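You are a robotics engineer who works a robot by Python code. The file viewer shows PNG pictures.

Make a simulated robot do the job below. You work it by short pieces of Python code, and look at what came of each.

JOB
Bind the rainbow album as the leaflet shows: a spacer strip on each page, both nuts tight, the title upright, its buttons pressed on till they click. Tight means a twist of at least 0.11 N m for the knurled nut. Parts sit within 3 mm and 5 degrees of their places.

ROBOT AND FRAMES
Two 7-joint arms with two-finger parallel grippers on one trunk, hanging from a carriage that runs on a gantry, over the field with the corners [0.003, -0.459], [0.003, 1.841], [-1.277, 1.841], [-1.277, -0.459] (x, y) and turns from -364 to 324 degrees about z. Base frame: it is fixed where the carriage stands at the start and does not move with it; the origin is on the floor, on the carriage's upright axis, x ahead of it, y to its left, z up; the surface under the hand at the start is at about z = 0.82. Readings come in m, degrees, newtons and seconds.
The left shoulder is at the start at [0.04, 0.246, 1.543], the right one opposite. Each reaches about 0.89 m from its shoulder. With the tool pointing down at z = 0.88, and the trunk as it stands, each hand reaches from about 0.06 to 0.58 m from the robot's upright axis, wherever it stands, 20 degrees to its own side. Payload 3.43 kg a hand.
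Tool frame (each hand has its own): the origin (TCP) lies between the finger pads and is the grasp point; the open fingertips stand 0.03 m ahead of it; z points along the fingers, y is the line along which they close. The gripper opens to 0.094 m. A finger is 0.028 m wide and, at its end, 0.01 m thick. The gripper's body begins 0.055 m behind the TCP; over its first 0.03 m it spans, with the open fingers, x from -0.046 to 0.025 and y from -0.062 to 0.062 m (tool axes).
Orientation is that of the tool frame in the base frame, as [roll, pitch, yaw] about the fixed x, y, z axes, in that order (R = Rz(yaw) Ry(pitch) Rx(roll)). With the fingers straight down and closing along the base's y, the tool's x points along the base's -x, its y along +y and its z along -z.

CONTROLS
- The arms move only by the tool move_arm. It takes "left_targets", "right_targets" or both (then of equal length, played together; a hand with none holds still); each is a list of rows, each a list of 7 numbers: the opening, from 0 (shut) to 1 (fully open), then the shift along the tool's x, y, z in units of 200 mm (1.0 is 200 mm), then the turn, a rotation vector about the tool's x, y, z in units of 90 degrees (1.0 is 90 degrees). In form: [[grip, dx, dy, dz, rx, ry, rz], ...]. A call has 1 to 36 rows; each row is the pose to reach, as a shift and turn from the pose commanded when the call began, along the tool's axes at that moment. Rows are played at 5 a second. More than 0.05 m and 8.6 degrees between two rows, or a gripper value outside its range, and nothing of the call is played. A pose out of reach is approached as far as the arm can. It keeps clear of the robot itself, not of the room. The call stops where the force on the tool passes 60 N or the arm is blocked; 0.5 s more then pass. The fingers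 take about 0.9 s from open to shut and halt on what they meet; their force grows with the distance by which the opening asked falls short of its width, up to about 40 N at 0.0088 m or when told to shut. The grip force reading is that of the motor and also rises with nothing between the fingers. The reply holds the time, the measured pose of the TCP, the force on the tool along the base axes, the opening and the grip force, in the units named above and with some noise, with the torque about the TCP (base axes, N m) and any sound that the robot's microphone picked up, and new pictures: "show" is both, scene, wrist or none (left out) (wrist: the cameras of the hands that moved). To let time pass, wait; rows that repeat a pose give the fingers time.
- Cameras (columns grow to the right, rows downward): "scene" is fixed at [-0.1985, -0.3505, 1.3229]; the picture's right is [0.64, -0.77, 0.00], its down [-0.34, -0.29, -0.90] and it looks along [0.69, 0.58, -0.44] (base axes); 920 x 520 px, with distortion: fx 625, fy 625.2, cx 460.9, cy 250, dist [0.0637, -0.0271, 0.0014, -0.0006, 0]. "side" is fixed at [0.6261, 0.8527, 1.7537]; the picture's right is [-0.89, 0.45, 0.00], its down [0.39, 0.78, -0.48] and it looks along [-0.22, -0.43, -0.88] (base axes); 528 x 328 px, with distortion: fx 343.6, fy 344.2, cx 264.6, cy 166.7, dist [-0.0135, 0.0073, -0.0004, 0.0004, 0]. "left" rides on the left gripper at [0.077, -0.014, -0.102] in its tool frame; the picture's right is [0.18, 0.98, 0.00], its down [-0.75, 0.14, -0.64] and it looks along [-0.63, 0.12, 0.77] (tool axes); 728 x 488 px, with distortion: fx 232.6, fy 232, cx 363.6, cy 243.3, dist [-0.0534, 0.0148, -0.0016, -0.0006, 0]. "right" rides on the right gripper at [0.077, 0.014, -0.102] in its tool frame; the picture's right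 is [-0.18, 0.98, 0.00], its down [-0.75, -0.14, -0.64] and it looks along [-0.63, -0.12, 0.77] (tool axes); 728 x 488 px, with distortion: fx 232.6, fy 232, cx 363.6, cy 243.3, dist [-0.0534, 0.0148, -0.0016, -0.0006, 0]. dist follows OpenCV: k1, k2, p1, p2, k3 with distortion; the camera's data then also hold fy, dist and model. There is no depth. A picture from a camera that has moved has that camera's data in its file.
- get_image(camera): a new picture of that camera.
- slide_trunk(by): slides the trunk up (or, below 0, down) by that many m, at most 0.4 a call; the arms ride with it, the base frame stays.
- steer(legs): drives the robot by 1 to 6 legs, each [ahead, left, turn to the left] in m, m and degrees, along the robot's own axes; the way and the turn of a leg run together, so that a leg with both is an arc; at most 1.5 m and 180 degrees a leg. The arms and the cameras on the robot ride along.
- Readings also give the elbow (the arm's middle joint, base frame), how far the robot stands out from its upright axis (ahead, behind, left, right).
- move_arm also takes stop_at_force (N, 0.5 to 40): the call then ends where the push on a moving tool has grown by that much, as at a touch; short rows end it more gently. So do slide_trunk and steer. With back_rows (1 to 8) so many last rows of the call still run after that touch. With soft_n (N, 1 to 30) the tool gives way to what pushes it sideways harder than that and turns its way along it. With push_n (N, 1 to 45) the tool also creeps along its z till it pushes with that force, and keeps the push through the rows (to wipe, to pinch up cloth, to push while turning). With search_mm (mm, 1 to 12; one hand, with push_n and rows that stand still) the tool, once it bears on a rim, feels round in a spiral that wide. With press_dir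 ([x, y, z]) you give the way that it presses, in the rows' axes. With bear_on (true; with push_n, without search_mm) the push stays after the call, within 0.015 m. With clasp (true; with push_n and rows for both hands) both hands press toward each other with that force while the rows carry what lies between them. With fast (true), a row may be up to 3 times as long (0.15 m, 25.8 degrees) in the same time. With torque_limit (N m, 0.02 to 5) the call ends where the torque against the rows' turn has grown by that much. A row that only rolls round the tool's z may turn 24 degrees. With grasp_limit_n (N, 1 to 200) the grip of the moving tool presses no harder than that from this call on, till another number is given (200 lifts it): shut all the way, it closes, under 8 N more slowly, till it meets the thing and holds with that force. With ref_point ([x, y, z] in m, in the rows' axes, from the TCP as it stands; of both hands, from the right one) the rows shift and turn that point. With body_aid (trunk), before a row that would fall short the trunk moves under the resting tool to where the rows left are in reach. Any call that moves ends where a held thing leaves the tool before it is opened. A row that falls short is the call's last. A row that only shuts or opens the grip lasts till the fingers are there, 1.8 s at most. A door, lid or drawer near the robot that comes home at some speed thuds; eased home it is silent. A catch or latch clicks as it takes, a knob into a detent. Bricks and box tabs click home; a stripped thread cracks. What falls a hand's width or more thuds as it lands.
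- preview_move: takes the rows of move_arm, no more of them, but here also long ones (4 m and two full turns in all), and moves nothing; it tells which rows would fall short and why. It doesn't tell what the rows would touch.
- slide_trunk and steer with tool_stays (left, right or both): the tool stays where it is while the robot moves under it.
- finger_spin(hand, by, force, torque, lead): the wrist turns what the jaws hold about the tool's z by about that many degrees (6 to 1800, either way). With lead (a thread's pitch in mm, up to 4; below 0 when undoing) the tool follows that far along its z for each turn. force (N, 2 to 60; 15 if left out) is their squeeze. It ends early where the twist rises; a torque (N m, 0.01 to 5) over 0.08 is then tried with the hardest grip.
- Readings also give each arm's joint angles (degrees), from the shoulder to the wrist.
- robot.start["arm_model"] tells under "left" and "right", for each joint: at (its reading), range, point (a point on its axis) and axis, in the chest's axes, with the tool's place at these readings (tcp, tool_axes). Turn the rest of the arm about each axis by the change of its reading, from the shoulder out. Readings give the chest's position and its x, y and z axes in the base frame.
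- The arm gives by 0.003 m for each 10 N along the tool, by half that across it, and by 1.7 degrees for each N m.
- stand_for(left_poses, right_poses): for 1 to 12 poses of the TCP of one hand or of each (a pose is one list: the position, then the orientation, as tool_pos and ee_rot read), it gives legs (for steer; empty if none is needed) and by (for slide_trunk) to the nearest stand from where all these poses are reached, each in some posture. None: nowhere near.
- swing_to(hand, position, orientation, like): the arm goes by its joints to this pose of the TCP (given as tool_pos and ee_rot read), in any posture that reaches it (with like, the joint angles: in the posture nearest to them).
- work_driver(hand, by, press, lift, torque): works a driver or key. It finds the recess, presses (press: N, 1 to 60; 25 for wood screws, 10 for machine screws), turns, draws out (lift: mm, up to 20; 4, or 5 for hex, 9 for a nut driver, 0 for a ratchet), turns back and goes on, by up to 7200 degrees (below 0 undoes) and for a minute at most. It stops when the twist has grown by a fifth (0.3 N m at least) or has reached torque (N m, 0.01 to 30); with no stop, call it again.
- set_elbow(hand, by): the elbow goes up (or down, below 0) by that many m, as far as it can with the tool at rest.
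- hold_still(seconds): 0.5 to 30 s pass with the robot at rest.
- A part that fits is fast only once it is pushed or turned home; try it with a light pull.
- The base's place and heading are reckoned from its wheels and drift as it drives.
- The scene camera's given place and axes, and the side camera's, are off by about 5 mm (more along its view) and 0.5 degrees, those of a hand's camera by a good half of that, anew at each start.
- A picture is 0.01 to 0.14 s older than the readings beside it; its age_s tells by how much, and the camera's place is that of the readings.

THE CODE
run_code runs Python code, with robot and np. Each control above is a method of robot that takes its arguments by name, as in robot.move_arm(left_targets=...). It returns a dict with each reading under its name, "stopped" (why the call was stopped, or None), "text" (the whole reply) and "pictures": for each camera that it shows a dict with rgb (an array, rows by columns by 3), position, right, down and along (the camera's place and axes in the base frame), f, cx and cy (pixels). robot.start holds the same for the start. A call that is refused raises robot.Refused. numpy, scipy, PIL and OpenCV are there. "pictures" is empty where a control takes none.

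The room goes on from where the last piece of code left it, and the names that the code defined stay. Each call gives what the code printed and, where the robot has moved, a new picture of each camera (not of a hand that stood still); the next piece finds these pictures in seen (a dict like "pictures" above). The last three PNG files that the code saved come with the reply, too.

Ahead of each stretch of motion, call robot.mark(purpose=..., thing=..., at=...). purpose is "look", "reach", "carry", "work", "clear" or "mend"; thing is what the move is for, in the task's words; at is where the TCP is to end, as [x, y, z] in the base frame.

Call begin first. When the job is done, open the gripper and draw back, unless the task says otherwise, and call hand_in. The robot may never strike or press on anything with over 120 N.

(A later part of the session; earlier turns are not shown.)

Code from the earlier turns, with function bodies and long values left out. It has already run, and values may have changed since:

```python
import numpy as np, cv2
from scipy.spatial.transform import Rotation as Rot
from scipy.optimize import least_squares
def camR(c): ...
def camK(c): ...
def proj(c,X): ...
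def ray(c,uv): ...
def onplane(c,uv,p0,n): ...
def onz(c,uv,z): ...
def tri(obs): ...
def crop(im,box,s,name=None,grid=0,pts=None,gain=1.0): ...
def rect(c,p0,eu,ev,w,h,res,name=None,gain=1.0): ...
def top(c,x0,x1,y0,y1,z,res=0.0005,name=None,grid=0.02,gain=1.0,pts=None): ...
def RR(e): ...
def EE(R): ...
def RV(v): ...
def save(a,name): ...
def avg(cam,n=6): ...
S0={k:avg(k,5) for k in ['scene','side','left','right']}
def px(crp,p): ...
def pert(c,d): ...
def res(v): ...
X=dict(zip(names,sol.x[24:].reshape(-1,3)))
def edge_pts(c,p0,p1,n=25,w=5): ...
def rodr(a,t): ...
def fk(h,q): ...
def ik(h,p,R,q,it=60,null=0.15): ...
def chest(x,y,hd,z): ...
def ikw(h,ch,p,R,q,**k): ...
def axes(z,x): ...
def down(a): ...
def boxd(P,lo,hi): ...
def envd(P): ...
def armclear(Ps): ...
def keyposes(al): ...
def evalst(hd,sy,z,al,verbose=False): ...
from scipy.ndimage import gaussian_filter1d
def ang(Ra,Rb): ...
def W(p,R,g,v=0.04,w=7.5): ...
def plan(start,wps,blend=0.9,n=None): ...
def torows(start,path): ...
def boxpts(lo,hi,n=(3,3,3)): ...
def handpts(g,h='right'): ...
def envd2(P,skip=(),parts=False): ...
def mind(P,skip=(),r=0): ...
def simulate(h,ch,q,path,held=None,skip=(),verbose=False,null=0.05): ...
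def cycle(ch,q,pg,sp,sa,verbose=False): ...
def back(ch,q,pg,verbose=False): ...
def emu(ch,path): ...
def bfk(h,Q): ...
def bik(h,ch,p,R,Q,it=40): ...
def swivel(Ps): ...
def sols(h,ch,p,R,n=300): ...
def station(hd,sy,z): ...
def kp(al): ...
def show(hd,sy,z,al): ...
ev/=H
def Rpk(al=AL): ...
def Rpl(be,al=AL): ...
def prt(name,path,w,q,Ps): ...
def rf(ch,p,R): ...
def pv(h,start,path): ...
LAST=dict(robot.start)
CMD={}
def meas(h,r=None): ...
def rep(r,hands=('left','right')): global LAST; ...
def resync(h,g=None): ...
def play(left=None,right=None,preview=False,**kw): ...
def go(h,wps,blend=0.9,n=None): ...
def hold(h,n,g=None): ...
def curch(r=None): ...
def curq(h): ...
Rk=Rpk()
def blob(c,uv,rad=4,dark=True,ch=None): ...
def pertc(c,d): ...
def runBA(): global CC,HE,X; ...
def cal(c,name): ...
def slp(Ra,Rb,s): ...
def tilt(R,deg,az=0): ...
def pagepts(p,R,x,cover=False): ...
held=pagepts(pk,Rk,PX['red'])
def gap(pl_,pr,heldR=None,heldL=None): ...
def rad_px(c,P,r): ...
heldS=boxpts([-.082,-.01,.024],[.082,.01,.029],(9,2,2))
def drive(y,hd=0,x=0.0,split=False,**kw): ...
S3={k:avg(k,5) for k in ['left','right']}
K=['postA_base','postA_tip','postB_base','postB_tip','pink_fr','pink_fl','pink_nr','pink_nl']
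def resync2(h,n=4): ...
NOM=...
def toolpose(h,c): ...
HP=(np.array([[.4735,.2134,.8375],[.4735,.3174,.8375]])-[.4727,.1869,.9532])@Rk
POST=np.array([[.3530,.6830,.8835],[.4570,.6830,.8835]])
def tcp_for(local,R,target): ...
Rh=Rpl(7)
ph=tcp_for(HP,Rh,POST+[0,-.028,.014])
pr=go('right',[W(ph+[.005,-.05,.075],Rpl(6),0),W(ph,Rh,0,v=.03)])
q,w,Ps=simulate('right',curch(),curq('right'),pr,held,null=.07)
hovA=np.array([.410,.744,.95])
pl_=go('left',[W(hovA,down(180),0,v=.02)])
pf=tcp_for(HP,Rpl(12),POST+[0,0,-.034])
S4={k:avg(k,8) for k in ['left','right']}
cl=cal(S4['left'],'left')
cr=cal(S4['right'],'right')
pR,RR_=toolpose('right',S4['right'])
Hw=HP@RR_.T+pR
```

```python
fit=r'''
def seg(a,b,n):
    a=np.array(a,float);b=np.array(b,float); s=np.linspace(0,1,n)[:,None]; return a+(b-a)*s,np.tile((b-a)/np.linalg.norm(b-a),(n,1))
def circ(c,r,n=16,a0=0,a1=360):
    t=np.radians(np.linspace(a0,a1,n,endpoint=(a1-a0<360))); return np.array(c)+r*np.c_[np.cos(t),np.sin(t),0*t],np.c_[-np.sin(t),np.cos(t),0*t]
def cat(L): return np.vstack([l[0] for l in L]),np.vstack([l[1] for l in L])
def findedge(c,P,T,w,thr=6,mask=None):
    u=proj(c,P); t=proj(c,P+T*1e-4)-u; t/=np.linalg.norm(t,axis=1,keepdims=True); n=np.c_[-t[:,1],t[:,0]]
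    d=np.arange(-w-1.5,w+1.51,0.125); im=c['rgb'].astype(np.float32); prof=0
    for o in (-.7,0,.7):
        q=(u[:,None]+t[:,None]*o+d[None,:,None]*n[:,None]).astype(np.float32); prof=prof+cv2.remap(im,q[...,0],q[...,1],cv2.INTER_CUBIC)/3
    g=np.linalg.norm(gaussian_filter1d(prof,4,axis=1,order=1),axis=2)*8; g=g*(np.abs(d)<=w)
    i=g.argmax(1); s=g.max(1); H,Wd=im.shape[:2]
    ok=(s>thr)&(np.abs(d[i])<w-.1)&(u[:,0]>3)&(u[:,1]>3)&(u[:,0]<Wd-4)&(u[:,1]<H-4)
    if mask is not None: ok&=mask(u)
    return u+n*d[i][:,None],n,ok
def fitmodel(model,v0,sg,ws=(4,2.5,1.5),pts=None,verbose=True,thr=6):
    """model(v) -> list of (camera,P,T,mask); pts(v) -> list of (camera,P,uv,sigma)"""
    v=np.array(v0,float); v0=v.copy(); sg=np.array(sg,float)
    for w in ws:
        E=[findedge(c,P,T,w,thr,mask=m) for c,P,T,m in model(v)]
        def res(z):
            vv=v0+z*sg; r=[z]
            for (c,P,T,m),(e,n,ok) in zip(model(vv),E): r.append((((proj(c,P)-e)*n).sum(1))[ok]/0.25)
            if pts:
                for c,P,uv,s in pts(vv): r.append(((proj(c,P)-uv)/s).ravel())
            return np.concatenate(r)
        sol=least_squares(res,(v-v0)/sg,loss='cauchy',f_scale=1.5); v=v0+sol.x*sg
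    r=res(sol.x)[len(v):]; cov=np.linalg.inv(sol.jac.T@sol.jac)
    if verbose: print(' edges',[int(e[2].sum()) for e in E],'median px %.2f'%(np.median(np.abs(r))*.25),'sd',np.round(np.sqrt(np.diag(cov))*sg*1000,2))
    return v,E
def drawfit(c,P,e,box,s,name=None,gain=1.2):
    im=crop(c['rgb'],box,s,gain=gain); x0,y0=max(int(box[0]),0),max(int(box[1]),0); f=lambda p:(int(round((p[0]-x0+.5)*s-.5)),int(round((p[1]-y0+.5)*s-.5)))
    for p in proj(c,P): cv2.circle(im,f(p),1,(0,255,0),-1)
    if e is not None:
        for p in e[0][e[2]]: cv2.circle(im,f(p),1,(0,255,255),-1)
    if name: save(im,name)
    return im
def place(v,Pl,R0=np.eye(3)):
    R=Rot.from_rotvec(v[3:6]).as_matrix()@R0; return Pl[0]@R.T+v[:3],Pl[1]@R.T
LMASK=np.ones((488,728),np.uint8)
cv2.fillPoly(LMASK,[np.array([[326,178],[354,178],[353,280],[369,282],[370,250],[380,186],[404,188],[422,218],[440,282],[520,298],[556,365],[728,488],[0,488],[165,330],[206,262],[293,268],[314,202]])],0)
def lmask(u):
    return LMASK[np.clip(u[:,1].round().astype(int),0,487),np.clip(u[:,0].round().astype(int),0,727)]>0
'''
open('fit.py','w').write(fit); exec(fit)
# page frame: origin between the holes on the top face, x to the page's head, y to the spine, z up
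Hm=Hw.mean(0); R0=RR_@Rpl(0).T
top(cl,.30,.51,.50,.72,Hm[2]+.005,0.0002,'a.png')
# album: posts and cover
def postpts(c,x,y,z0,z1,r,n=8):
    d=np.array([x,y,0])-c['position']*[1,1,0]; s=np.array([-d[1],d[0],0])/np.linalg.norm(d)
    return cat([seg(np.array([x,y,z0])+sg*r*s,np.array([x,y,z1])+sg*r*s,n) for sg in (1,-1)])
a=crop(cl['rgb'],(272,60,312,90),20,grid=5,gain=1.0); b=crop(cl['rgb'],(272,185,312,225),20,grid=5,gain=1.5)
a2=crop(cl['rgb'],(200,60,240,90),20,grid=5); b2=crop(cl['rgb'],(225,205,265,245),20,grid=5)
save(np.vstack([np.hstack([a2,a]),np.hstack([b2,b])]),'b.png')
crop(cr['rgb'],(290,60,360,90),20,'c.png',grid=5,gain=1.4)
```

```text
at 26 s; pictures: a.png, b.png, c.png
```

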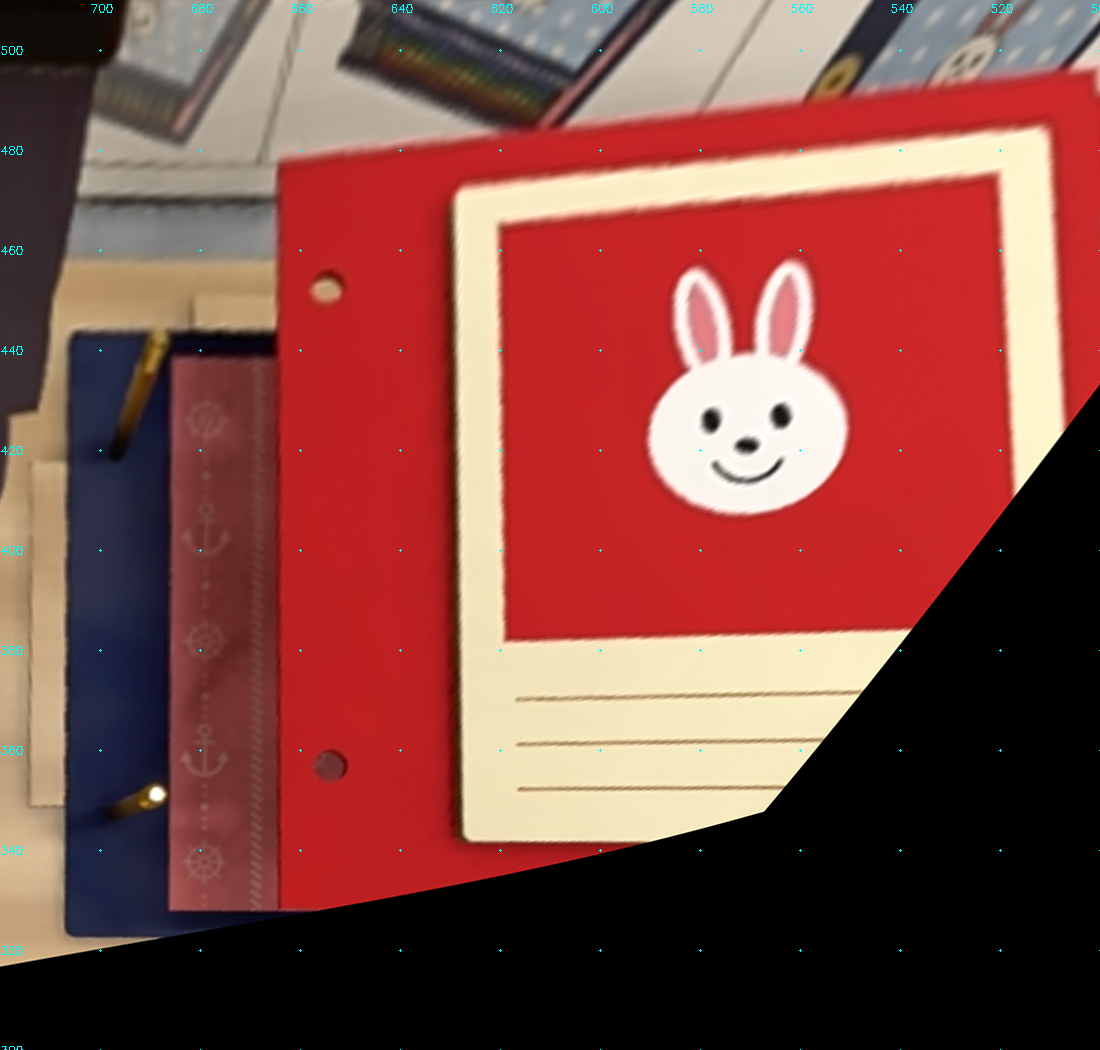

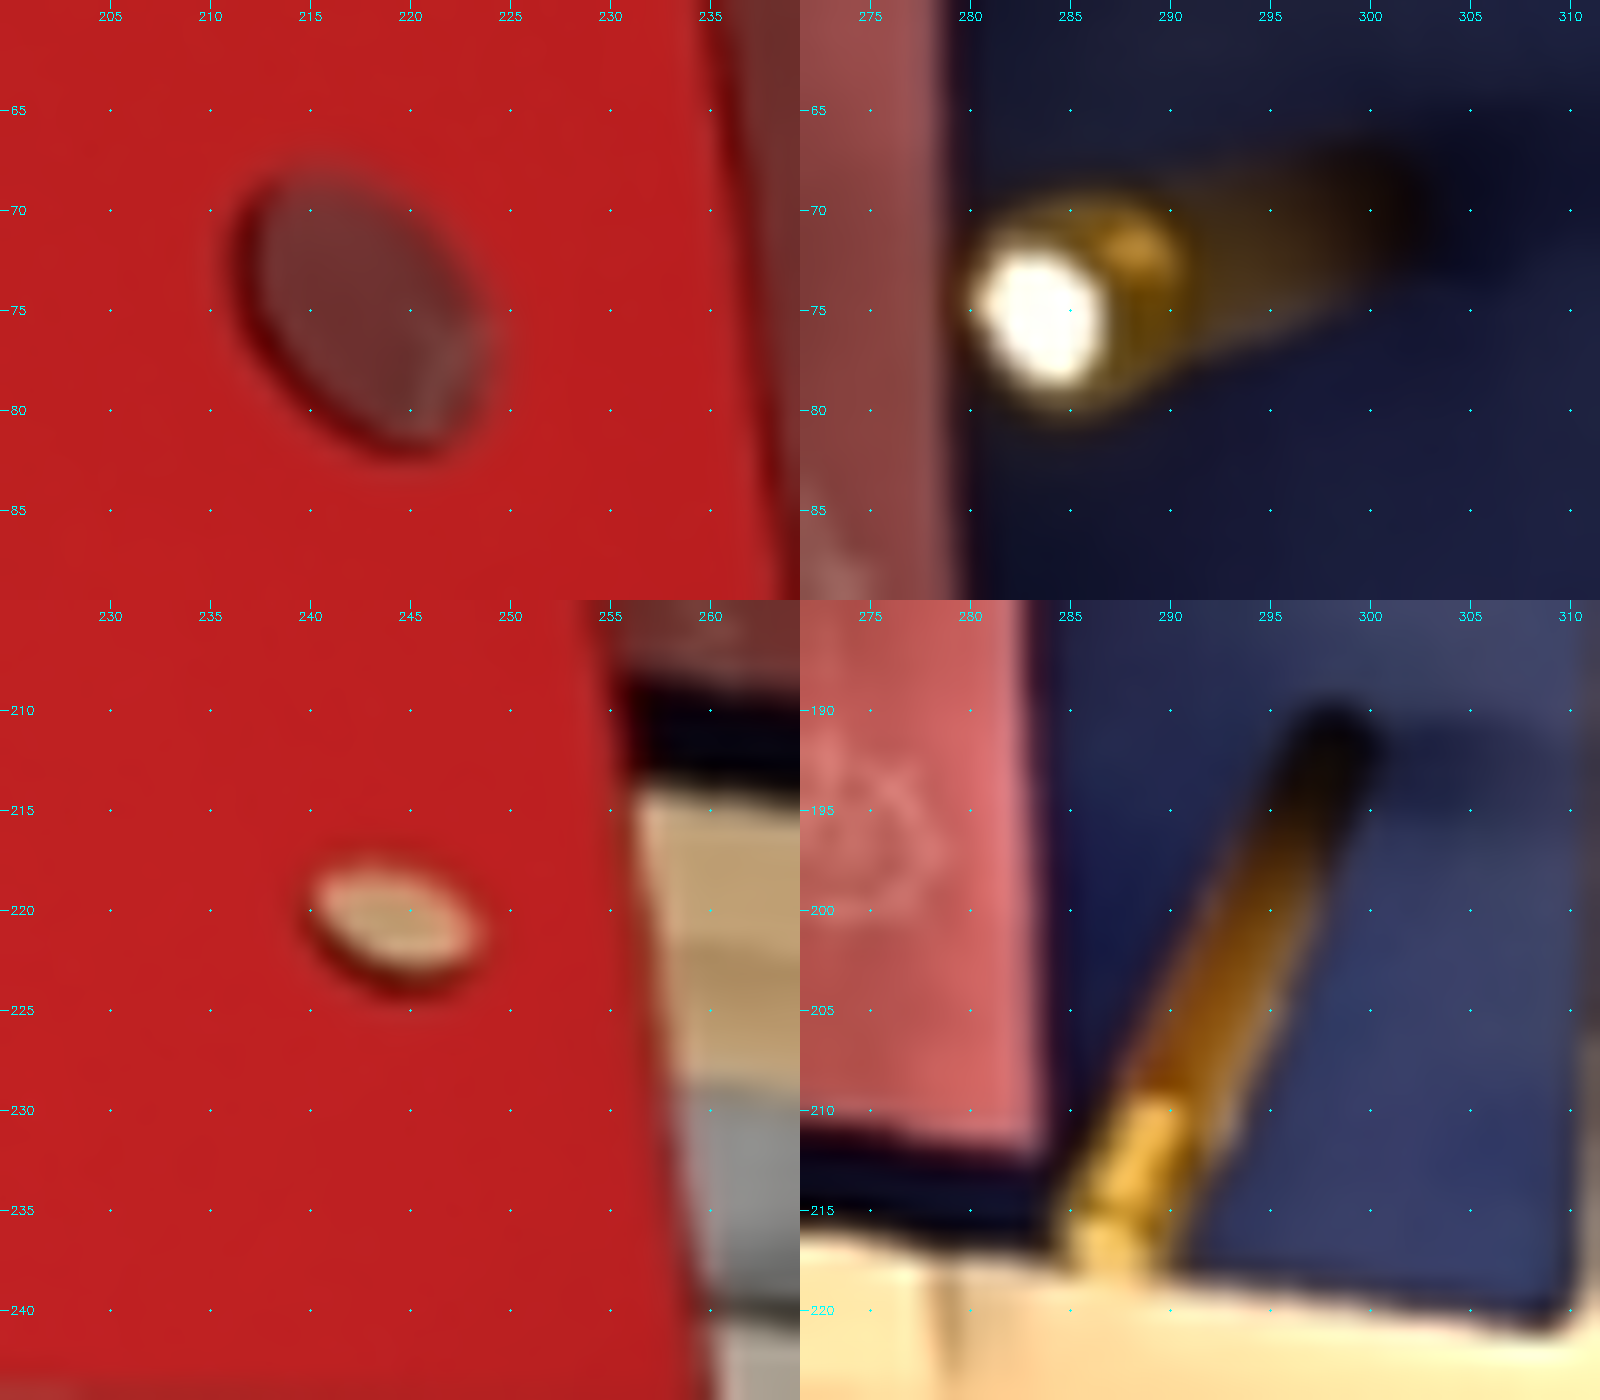

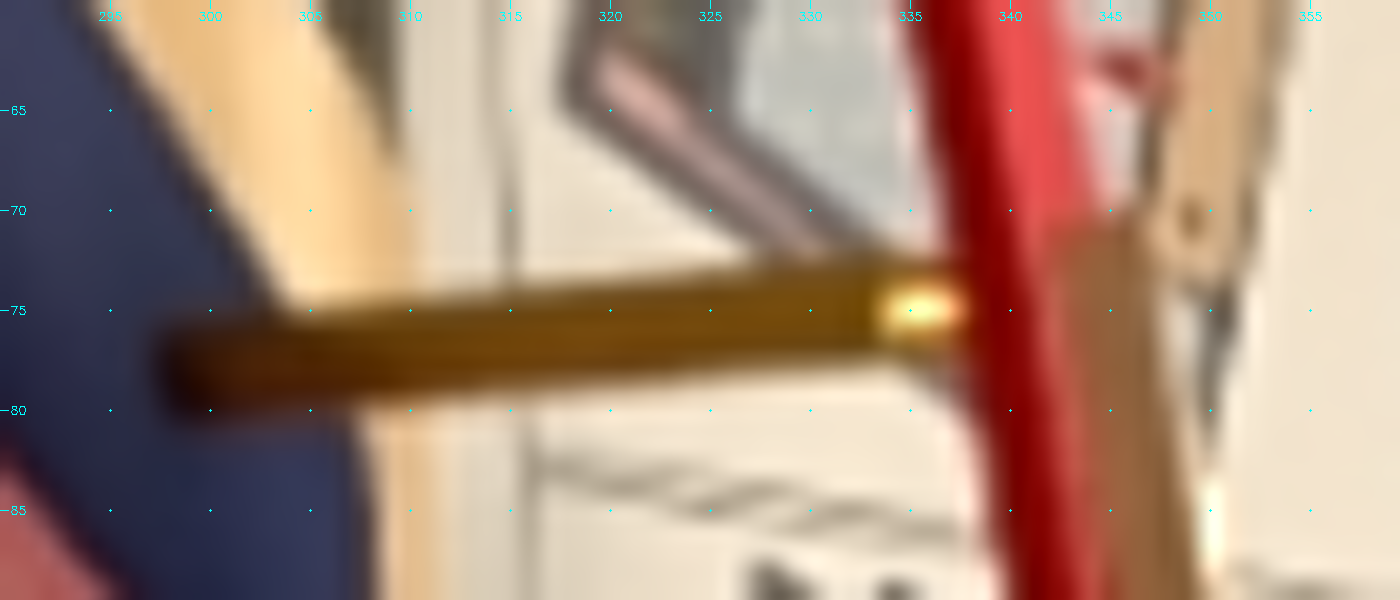

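```python
PD=dict(t=.002,tp=.0032,rh=.0035,ys=.010,hw=.082,px0=-.069,px1=.069,py0=-.026,py1=-.128,qx0=-.032,qx1=.061,qy0=-.034,qy1=-.120)
def pageL(d):
    z=d['tp']
    return cat([circ([-.052,0,0],d['rh'],16),circ([.052,0,0],d['rh'],12),seg([-.076,d['ys'],-d['t']/2],[.078,d['ys'],-d['t']/2],24),seg([d['hw'],.006,0],[d['hw'],-.13,0],20),
      seg([d['px1'],-.031,z],[d['px1'],-.122,z],12),seg([d['px0'],-.031,z],[d['px0'],-.08,z],8),seg([0,d['py1'],z],[.064,d['py1'],z],8),
      seg([-.028,d['qy0'],z],[.057,d['qy0'],z],12),seg([d['qx0'],-.038,z],[d['qx0'],-.115,z],12),seg([d['qx1'],-.038,z],[d['qx1'],-.115,z],12),seg([0,d['qy1'],z],[.057,d['qy1'],z],8)])
def pageR(d):
    return cat([seg([-d['hw'],-.012,-d['t']],[-d['hw'],-.085,-d['t']],20),seg([-.06,d['ys'],0],[0.0,d['ys'],0],14)])
keys=['t','tp','rh','ys','hw','px0','px1','py1','qx0','qx1','qy0','qy1']
def model(v):
    d=dict(PD); d.update(zip(keys,v[6:]))
    return [(cl,*place(v,pageL(d),R0),lmask),(cr,*place(v,pageR(d),R0),None)]
hA,hB=(217.4,75.1),(244.2,221.0)
v0=np.r_[Hm+[0,0,-.003],0,0.02,0,[PD[k] for k in keys]]
v,E=fitmodel(model,v0,[.005]*3+[.03]*3+[.0002,.0004,.0005,.001,.0002]+[.003]*7,ws=(4,3,2,1.5),pts=lambda v:[(cl,place(v,(np.array([[-.052,0,0],[.052,0,0]]),np.zeros((2,3))),R0)[0],np.array([hA,hB]),.3)])
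print(v[:3]*1000,np.degrees(v[3:6]),dict(zip(keys,np.round(v[6:]*1000,2))))
Hpage=place(v,(np.array([[-.052,0,0],[.052,0,0]]),np.zeros((2,3))),R0)[0]; print(Hpage*1000,Hw*1000); vpage=v.copy()
m=model(v); drawfit(cl,m[0][1],E[0],(0,0,300,260),4,'a.png'); drawfit(cr,m[1][1],E[1],(300,0,400,200),6,'b.png')
# album: v = x,y,z of the middle between the posts' feet, yaw, post height, dims
def albm(v):
    x,y,z,yaw,hp,ys,yp,xc,xp,rp=v; R=RV([0,0,np.degrees(yaw)]); o=np.array([x,y,z]); f=lambda L:(L[0]@R.T+o,L[1]@R.T)
    A=o+R@[-.052,0,0]; B=o+R@[.052,0,0]
    L=cat([f(seg([-.07,ys,-.001],[.082,ys,-.001],20)),f(seg([-.07,yp,0],[.076,yp,0],20)),f(seg([xc,.012,0],[xc,.002,0],3)),postpts(cl,B[0],B[1],z+.012,z+.032,rp),postpts(cl,A[0],A[1],z+.012,z+.028,rp,4)])
    Rr=cat([postpts(cr,B[0],B[1],z+.003,z+.032,rp),f(seg([.0,yp,0],[.076,yp,0],8)),f(seg([xp,-.02,0],[xp,-.14,0],12)),f(seg([-xp,-.115,0],[-xp,-.145,0],8))])
    return [(cl,*L,lmask),(cr,*Rr,None)]
def albp(v):
    x,y,z,yaw,hp=v[:5]; R=RV([0,0,np.degrees(yaw)]); o=np.array([x,y,z])
    return [(cl,np.array([o+R@[-.052,0,hp],o+R@[.052,0,0],o+R@[v[8],v[6],0]]),np.array([(283.4,75.3),(298.1,191.6),(283.8,212.5)]),.3),(cr,np.array([o+R@[.052,0,0]]),np.array([(298.2,78.2)]),.5)]
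va,Ea=fitmodel(albm,[.405,.683,.838,0,.0455,.016,-.016,.088,.080,.0027],[.004,.004,.003,.02,.002,.002,.002,.001,.001,.0005],pts=albp)
print(np.round(va*1000,2),np.degrees(va[3])); 
for c,P,uv,s in albp(va): print(proj(c,P)-uv)
m=albm(va); drawfit(cl,m[0][1],Ea[0],(250,20,350,240),6,'c.png')
```

```text
edges [119, 15] median px 0.10 sd [0.05 0.06 0.06 1.77 1.33 1.03 0.2  0.39 0.04 0.07 0.16 3.   0.41 0.53 3.   0.39 0.23 0.5 ]
[409.8342 649.8483 893.9542] [-0.7742  2.9237 -0.8409] {'t': np.float64(3.27), 'tp': np.float64(3.14), 'rh': np.float64(3.25), 'ys': np.float64(9.51), 'hw': np.float64(81.98), 'px0': np.float64(-69.0), 'px1': np.float64(68.27), 'py1': np.float64(-127.9), 'qx0': np.float64(-32.0), 'qx1': np.float64(59.84), 'qy0': np.float64(-31.99), 'qy1': np.float64(-119.5)}
[[357.9071 650.7931 896.5393]
 [461.7613 648.9035 891.3691]] [[353.6735 652.4441 897.6304]
 [457.6729 652.1144 897.7497]]
 edges [63, 44] median px 0.15 sd [0.08 0.08 0.1  0.89 0.74 0.1  0.09 0.27 0.17 0.06]
[405.27 683.79 837.52  -4.69  48.06  13.68 -16.35  87.    82.42   2.31] -0.2687824588617554
[[ 0.0852  0.0282]
 [ 0.7678  0.5019]
 [-0.1469  1.7785]]
[[0.7111 0.3436]]
at 26 s; pictures: a.png, b.png, c.png
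```

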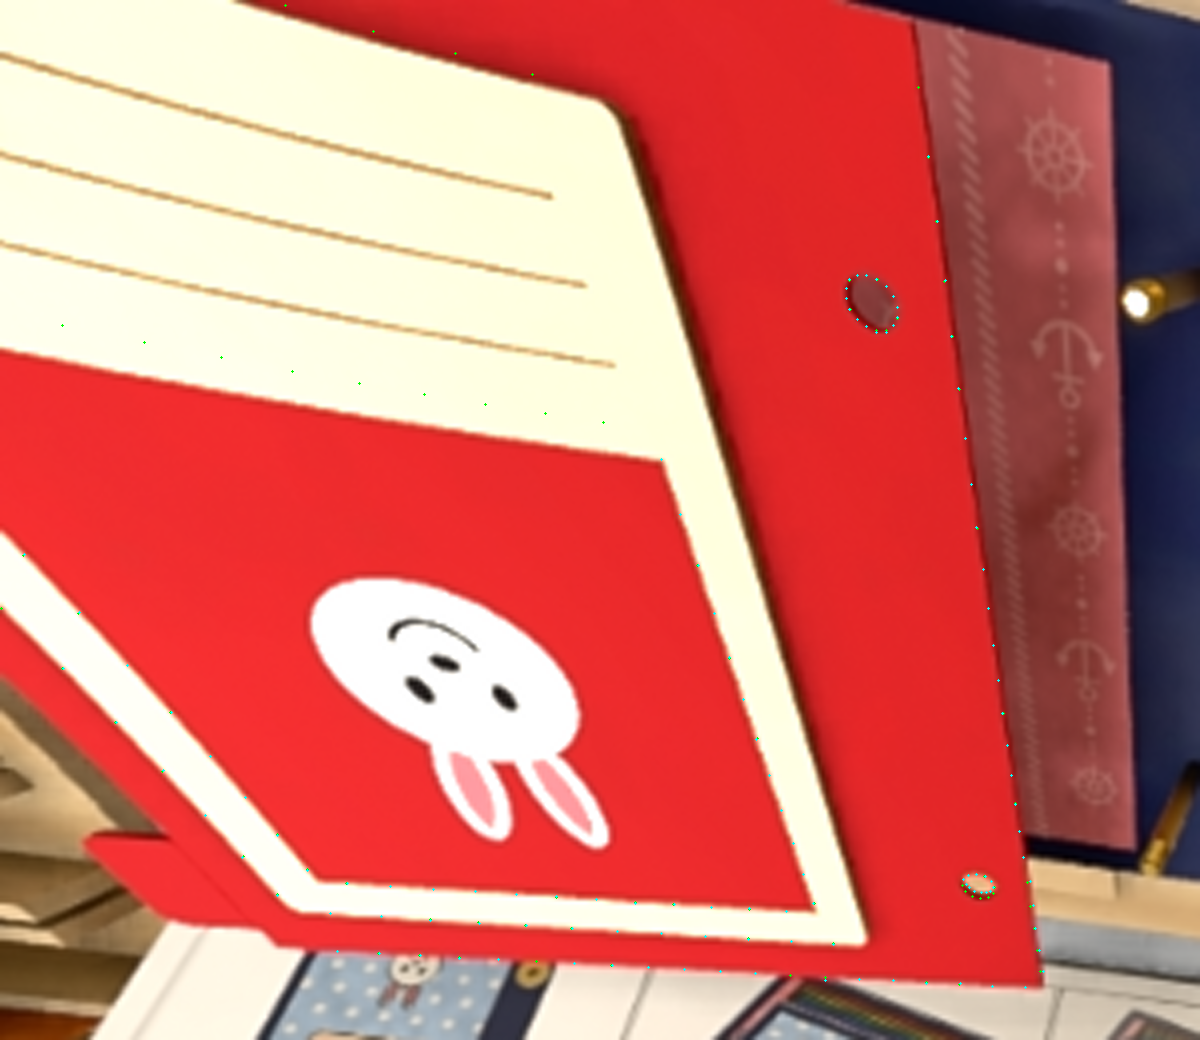

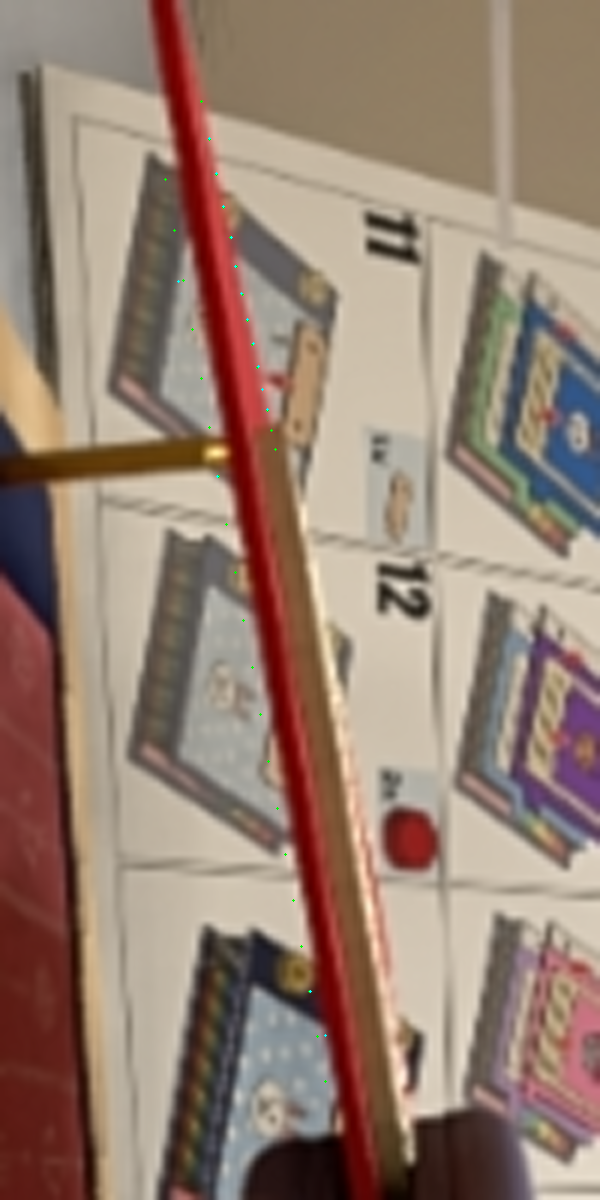

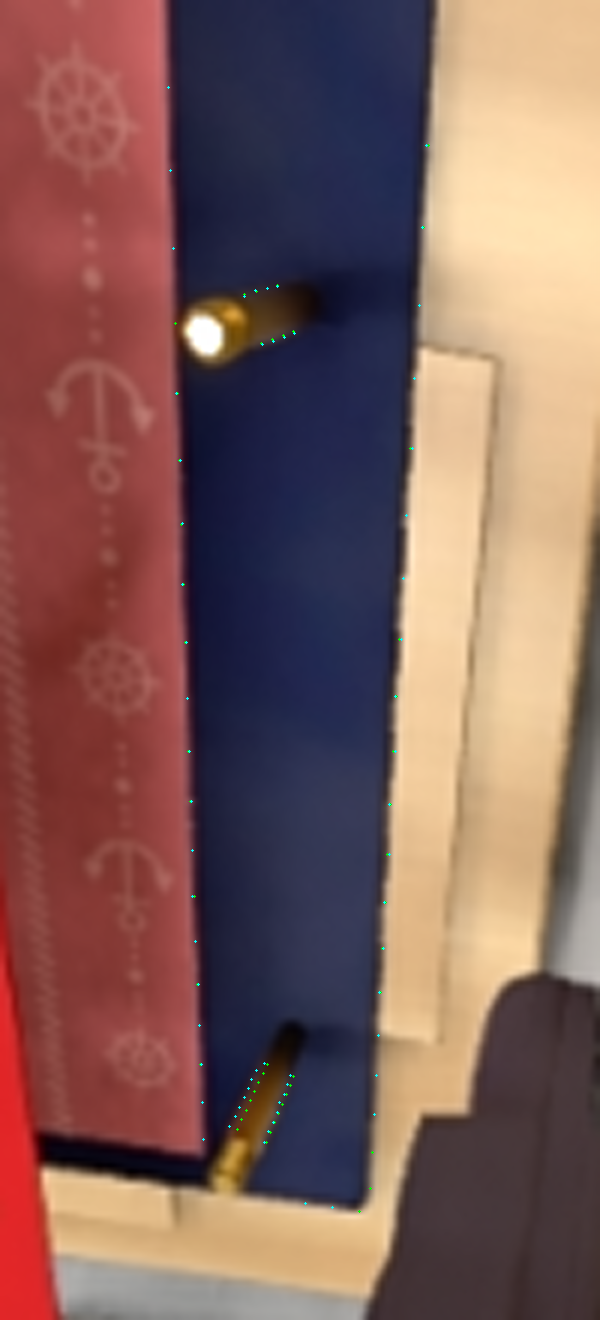

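```python
def chroma_cam(c,col):
    im=c['rgb'].astype(np.float32); ch=im/(im.sum(2,keepdims=True)+12)-1/3; u=np.array(col,float)/sum(col)-1/3; u/=np.linalg.norm(u)
    s=(ch@u)*400; d=dict(c); d['rgb']=np.repeat(s[...,None],3,2).astype(np.float32); return d
COL=dict(red=(190,30,35),ora=(210,110,30),yel=(220,190,20),gre=(30,130,40),blu=(30,90,170),pur=(110,40,140),pin=(220,110,150),cov=(25,30,70))
PD.update(qx0=-.026,qx1=.060,qy0=-.032,px0=-.067,px1=.068,rh=.00325,ys=.0098)
GP=np.array([-.0785,-.1157,0])   # the TCP in the page frame
def pagepose(v,pR,RRt):
    R=Rot.from_rotvec(v[3:6]).as_matrix()@RRt@Rpl(0).T; return pR+v[:3]-R@GP-R[:,2]*0.0008,R
def shiftc(c,d): c=dict(c); c['position']=c['position']+d; return c
HL=np.array([[-.052,0,0],[.052,0,0]])
keys=['t','tp','ys','px0','px1','py1','qx0','qx1','qy0','qy1']
crc=chroma_cam(cr,COL['red'])
def model(v):
    d=dict(PD); d.update(zip(keys,v[9:])); o,R=pagepose(v,pR,RR_); f=lambda L:(L[0]@R.T+o,L[1]@R.T)
    return [(cl,*f(pageL(d)),lmask),(shiftc(crc if usec else cr,v[6:9]),*f(pageR(d)),None)]
def mpts(v):
    o,R=pagepose(v,pR,RR_); return [(cl,HL@R.T+o,np.array([hA,hB]),.25)]
sg=[.004,.004,.001]+[.03]*3+[.001]*3+[.0002,.0003,.0005]+[.003]*7
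v0=np.r_[.003,-.002,0,0,.015,-.01,0,0,0,[PD[k] for k in keys]]
for usec in [True,False]:
    v,E=fitmodel(model,v0,sg,ws=(5,3,2,1.5) if usec else (1.5,1.2),pts=mpts); v0=np.r_[v[:9],v0[9:]]
    o,R=pagepose(v,pR,RR_); Hpage=HL@R.T+o
    print(v[:3]*1000,np.degrees(v[3:6]),v[6:9]*1000,dict(zip(keys,np.round(v[9:]*1000,2).tolist()))); print(Hpage*1000, proj(cl,Hpage)-[hA,hB])
m=model(v); drawfit(cl,m[0][1],E[0],(0,0,300,260),4,'a.png'); drawfit(shiftc(cr,v[6:9]),m[1][1],E[1],(300,0,400,200),6,'b.png')
```

```text
edges [135, 29] median px 0.10 sd [0.17 0.22 0.48 1.21 2.11 1.21 1.03 0.99 0.39 0.2  0.29 0.08 0.1  0.3  0.44 0.13 0.29 0.19 0.42]
[ 3.8256 -1.6013  0.5558] [-0.606   2.6531 -0.6435] [-0.217   0.0786 -0.6803] {'t': 1.47, 'tp': 3.2, 'ys': 9.79, 'px0': -68.22, 'px1': 68.25, 'py1': -128.66, 'qx0': -27.99, 'qx1': 59.82, 'qy0': -32.17, 'qy1': -120.23}
[[358.0519 650.3703 895.7176]
 [461.9352 648.8489 891.0327]] [[0.0872 0.2618]
 [0.0437 0.0834]]
 edges [122, 33] median px 0.08 sd [0.15 0.2  0.41 1.15 1.77 1.12 0.99 0.97 0.37 0.14 0.29 0.07 3.   0.3  0.43 3.   0.29 0.19 0.41]
[ 3.8701 -1.698   0.2658] [-0.5477  2.579  -0.6108] [-0.3621  0.1492 -0.9518] {'t': 1.91, 'tp': 3.22, 'ys': 9.76, 'px0': -67.0, 'px1': 68.28, 'py1': -128.82, 'qx0': -26.0, 'qx1': 59.81, 'qy0': -32.21, 'qy1': -120.4}
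[[358.0552 650.3062 895.5801]
 [461.9453 648.847  891.0284]] [[0.0895 0.2246]
 [0.0452 0.0898]]
at 26 s; pictures: a.png, b.png
```

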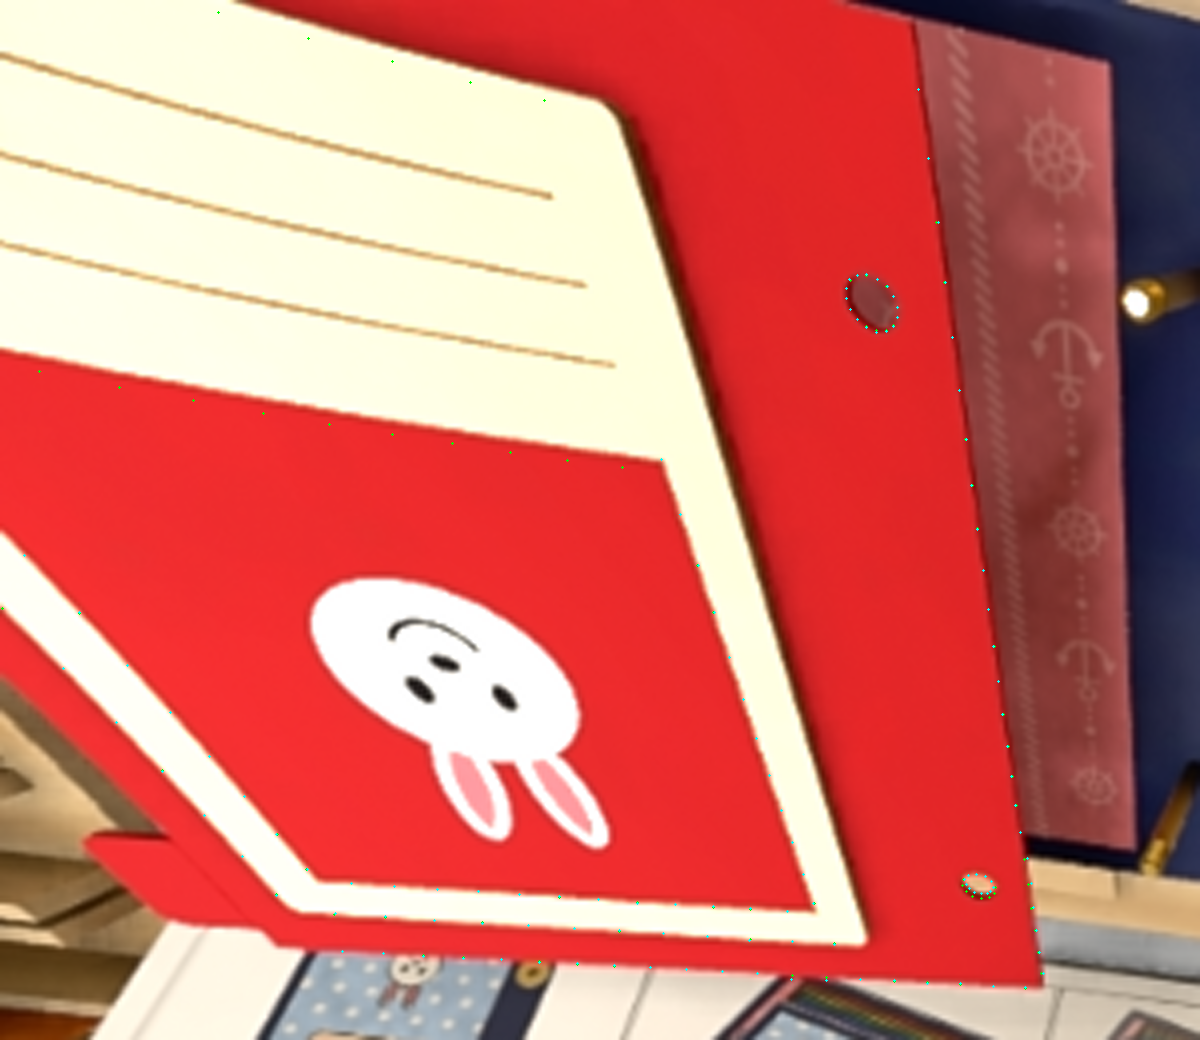

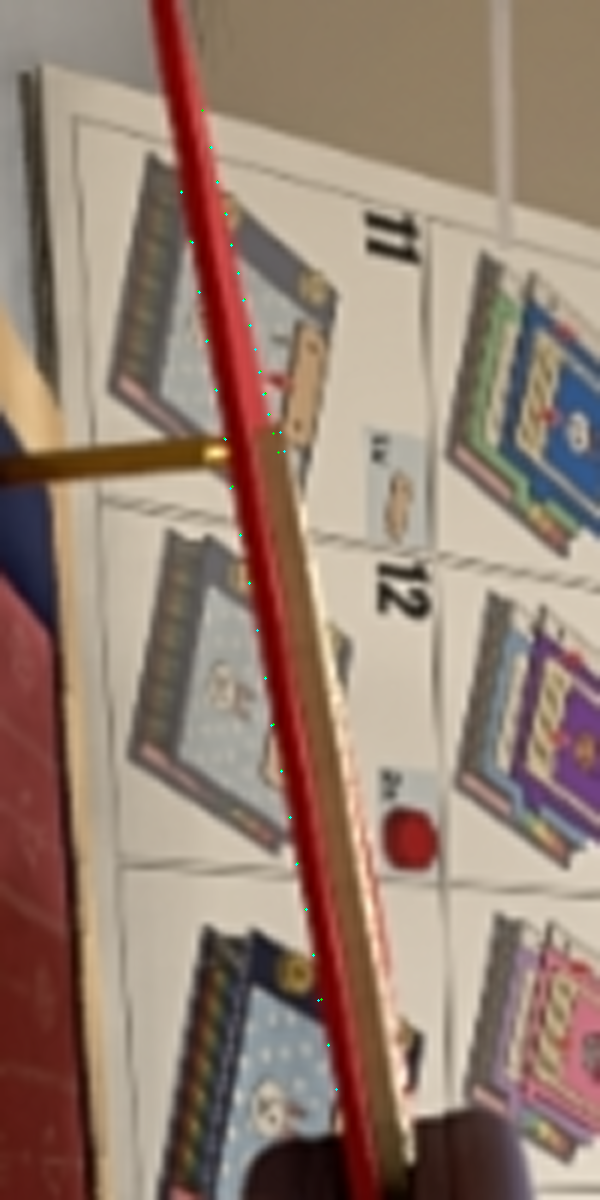

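```python
PD.update(t=.0019,tp=.0032,ys=.0098,px0=-.0682,px1=.0682,py1=-.1287,qx0=-.028,qx1=.0598,qy0=-.0322,qy1=-.1203)
def albm(v):
    x,y,z,yaw,hp,ys,yp,xc,xp,rp=v; R=RV([0,0,np.degrees(yaw)]); o=np.array([x,y,z]); f=lambda L:(L[0]@R.T+o,L[1]@R.T)
    A=o+R@[-.052,0,0]; B=o+R@[.052,0,0]
    L=cat([f(seg([-.07,ys,-.001],[.082,ys,-.001],20)),f(seg([-.07,yp,0],[.076,yp,0],20)),f(seg([xc,.012,0],[xc,.002,0],3)),f(seg([-xc,.010,0],[-xc,-.03,0],8)),f(seg([-xp,-.02,0],[-xp,-.04,0],6)),f(seg([xp,-.02,0],[xp,-.045,0],6)),
       postpts(cl,B[0],B[1],z+.012,z+.032,rp),postpts(cl,A[0],A[1],z+.012,z+.028,rp,4)])
    return [(cl,*L,lmask)]
def albp(v):
    x,y,z,yaw,hp=v[:5]; R=RV([0,0,np.degrees(yaw)]); o=np.array([x,y,z])
    return [(cl,np.array([o+R@[-.052,0,hp],o+R@[.052,0,0]]),np.array([(283.4,75.3),(298.1,191.6)]),.3)]
va,Ea=fitmodel(albm,[.405,.6838,.8375,-.004,.0465,.0138,-.016,.087,.080,.0024],[.004,.004,.003,.02,.002,.002,.002,.002,.002,.0005],pts=albp,ws=(3,2,1.5))
print(np.round(va*1000,2),np.degrees(va[3]))
for c,P,uv,s in albp(va): print(proj(c,P)-uv)
m=albm(va); drawfit(cl,m[0][1],Ea[0],(220,0,350,240),6,'c.png')
def posts(va,h=None):
    R=RV([0,0,np.degrees(va[3])]); return (HL+[0,0,va[4] if h is None else h])@R.T+va[:3]
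print(posts(va)*1000, proj(cr,posts(va,0)), proj(cr,posts(va)))
c3=cal(S3['left'],'left'); print(tri([(cl,(283.4,75.3)),(c3,px((170,10,7),(1016,288)))]))
```

```text
edges [77] median px 0.12 sd [0.1  0.13 0.39 0.86 0.72 0.12 0.11 0.15 0.14 0.06]
[405.72 682.91 835.78  -4.12  46.5   14.3  -15.92  88.13  80.31   2.54] -0.23611330997425062
[[ 0.0441  0.1494]
 [ 0.294  -0.0451]]
[[353.7254 683.1213 882.2865]
 [457.7245 682.6927 882.2865]] [[233.4813  -9.3432]
 [297.5104  79.8189]] [[309.2135 -20.1692]
 [341.8331  75.3342]]
(array([0.3536, 0.6831, 0.8823]), [[0.0, -0.1], [0.0, 0.1]])
at 26 s; pictures: c.png
```

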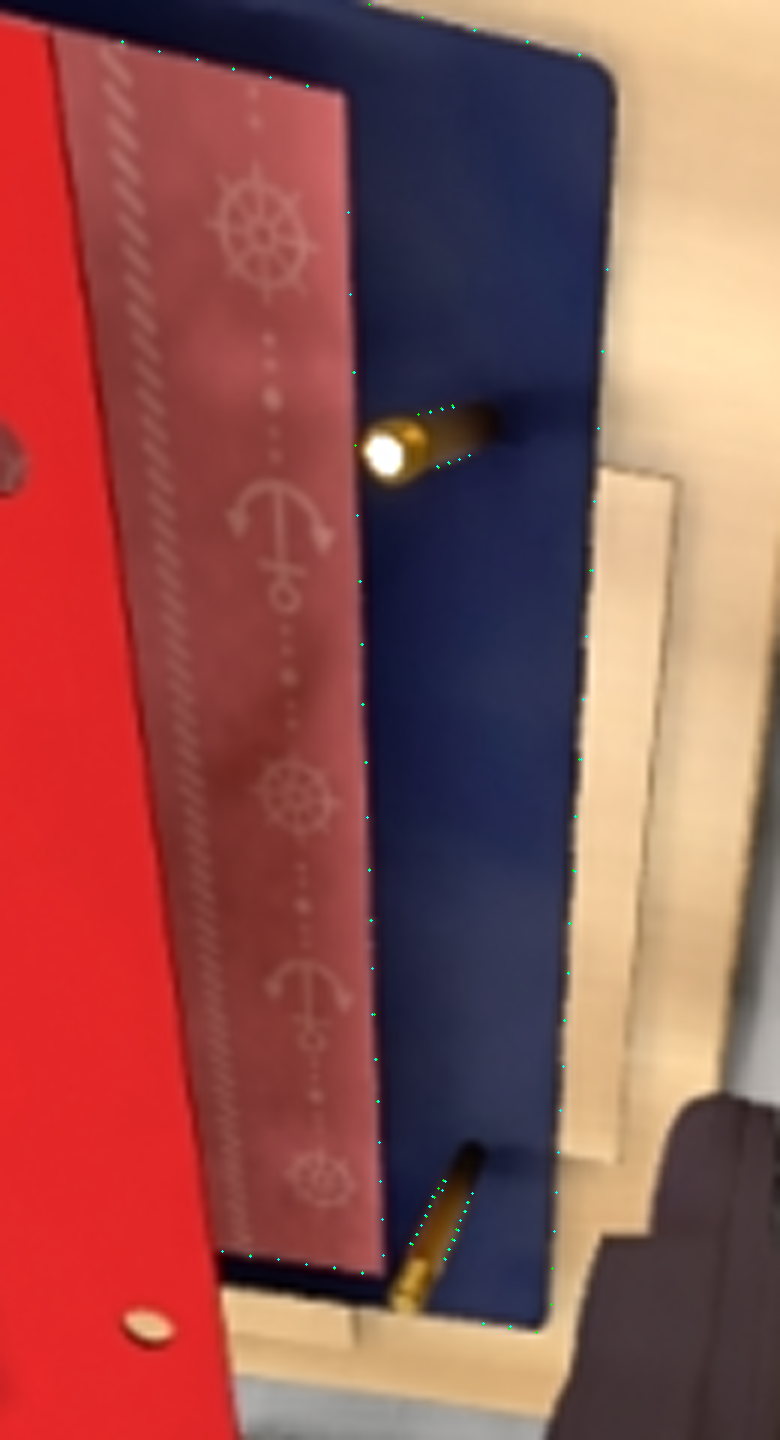

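```python
AD=dict(hp=.0465,ys=.0143,yp=-.0159,xc=.0881,xp=.0803,rp=.00254)
def target_tool(h,o,R,ot,Rt,pm,Rm):
    """commanded pose that takes the held thing from (o,R) to (ot,Rt); (pm,Rm) is the measured tool pose"""
    dR=Rt@R.T; pn=ot+dR@(pm-o); return pn+(CMD[h]['p']-pm),dR@CMD[h]['R']
def page_goal(va,z,be): return np.array([va[0],va[1],z]),RV([0,0,np.degrees(va[3])])@RV([-be,0,0])
o,R=pagepose(v,pR,RR_); print('page tilt',EE(R))
tipz=va[2]+va[4]
p1,R1=target_tool('right',o,R,*page_goal(va,tipz+.0055,7),pR,RR_); print(p1,EE(R1))
path=go('right',[W(p1+[0,-.008,.004],R1,0,v=.015),W(p1,R1,0,v=.008)],blend=.6)
r=play(right=path)
def look_page(col,v0,posts_va=None,draw=True):
    global cl,cr,pR,RR_
    S={k:avg(k,8) for k in ['left','right']}; cl=cal(S['left'],'left'); cr=cal(S['right'],'right'); pR,RR_=toolpose('right',S['right'])
    crc=chroma_cam(cr,COL[col])
    def model(v,usec=False):
        o,R=pagepose(v,pR,RR_); f=lambda L:(L[0]@R.T+o,L[1]@R.T)
        return [(cl,*f(pageL(PD)),lmask),(shiftc(crc if usec else cr,v[6:9]),*f(pageR(PD)),None)]
    sg=[.004,.004,.001]+[.02]*3+[.001]*3
    v,E=fitmodel(lambda v:model(v,True),v0,sg,ws=(5,3,2),verbose=False); v,E=fitmodel(model,v,sg,ws=(1.5,1.2))
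    o,R=pagepose(v,pR,RR_); print(' grip',np.round(v[:3]*1000,1),np.round(np.degrees(v[3:6]),2),np.round(v[6:9]*1000,1),'holes',np.round((HL@R.T+o)*1000,2).tolist(),'rpy',np.round(EE(R),2))
    if draw:
        m=model(v); save(np.hstack([drawfit(cl,m[0][1],E[0],(60,0,350,260),4),drawfit(shiftc(cr,v[6:9]),m[1][1],E[1],(290,0,390,260),4)]),'a.png')
    return v,o,R
def zoomholes(c,Hs,Ts,name='b.png',s=16,n=20):
    ims=[]
    for Hh,T in zip(Hs,Ts):
        u=proj(c,Hh)[0].round().astype(int); ims.append(crop(c['rgb'],(u[0]-n,u[1]-n,u[0]+n,u[1]+n),s,pts=proj(c,[Hh,T]),grid=5,gain=1.2))
    save(np.hstack(ims),name)
v2,o,R=look_page('red',v[:9]); print(posts(va)*1000); zoomholes(cl,HL@R.T+o,posts(va))
```

```text
page tilt [-7.433   2.5084 -0.8047]
[0.3226 0.5727 0.9024] [ 91.1222   6.9731 120.4737]
t 27.6 stopped=None base [-0.0, 0.5769, -0.5] chest z 1.4732
 right pos [324.0, 569.4, 901.5] rot [91.2, 7.2, 120.6] F [0.5, 0.4, -0.2] M [-0.01, 0.07, 0.03] open 0.0053 grip 40.4 q [-24, -10, -3, 70, -37, 30, 49] dev [1.4, -3.3, -0.9] [-0.2, -0.0, 0.1]
  right joints allow a turn about the tool's z of: [0.0, -310.0]
 edges [142, 32] median px 0.09 sd [0.05 0.08 0.18 0.92 1.28 0.57 2.07 1.43 0.32]
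 grip [ 4.6 -0.9  0. ] [-0.58  2.59 -0.78] [ 0.4  0.  -1.3] holes [[353.31, 683.58, 887.24], [457.31, 683.51, 887.13]] rpy [-7.35  0.06 -0.04]
[[353.7254 683.1213 882.2865]
 [457.7245 682.6927 882.2865]]
at 28 s; pictures: scene, right, side, a.png, b.png
```

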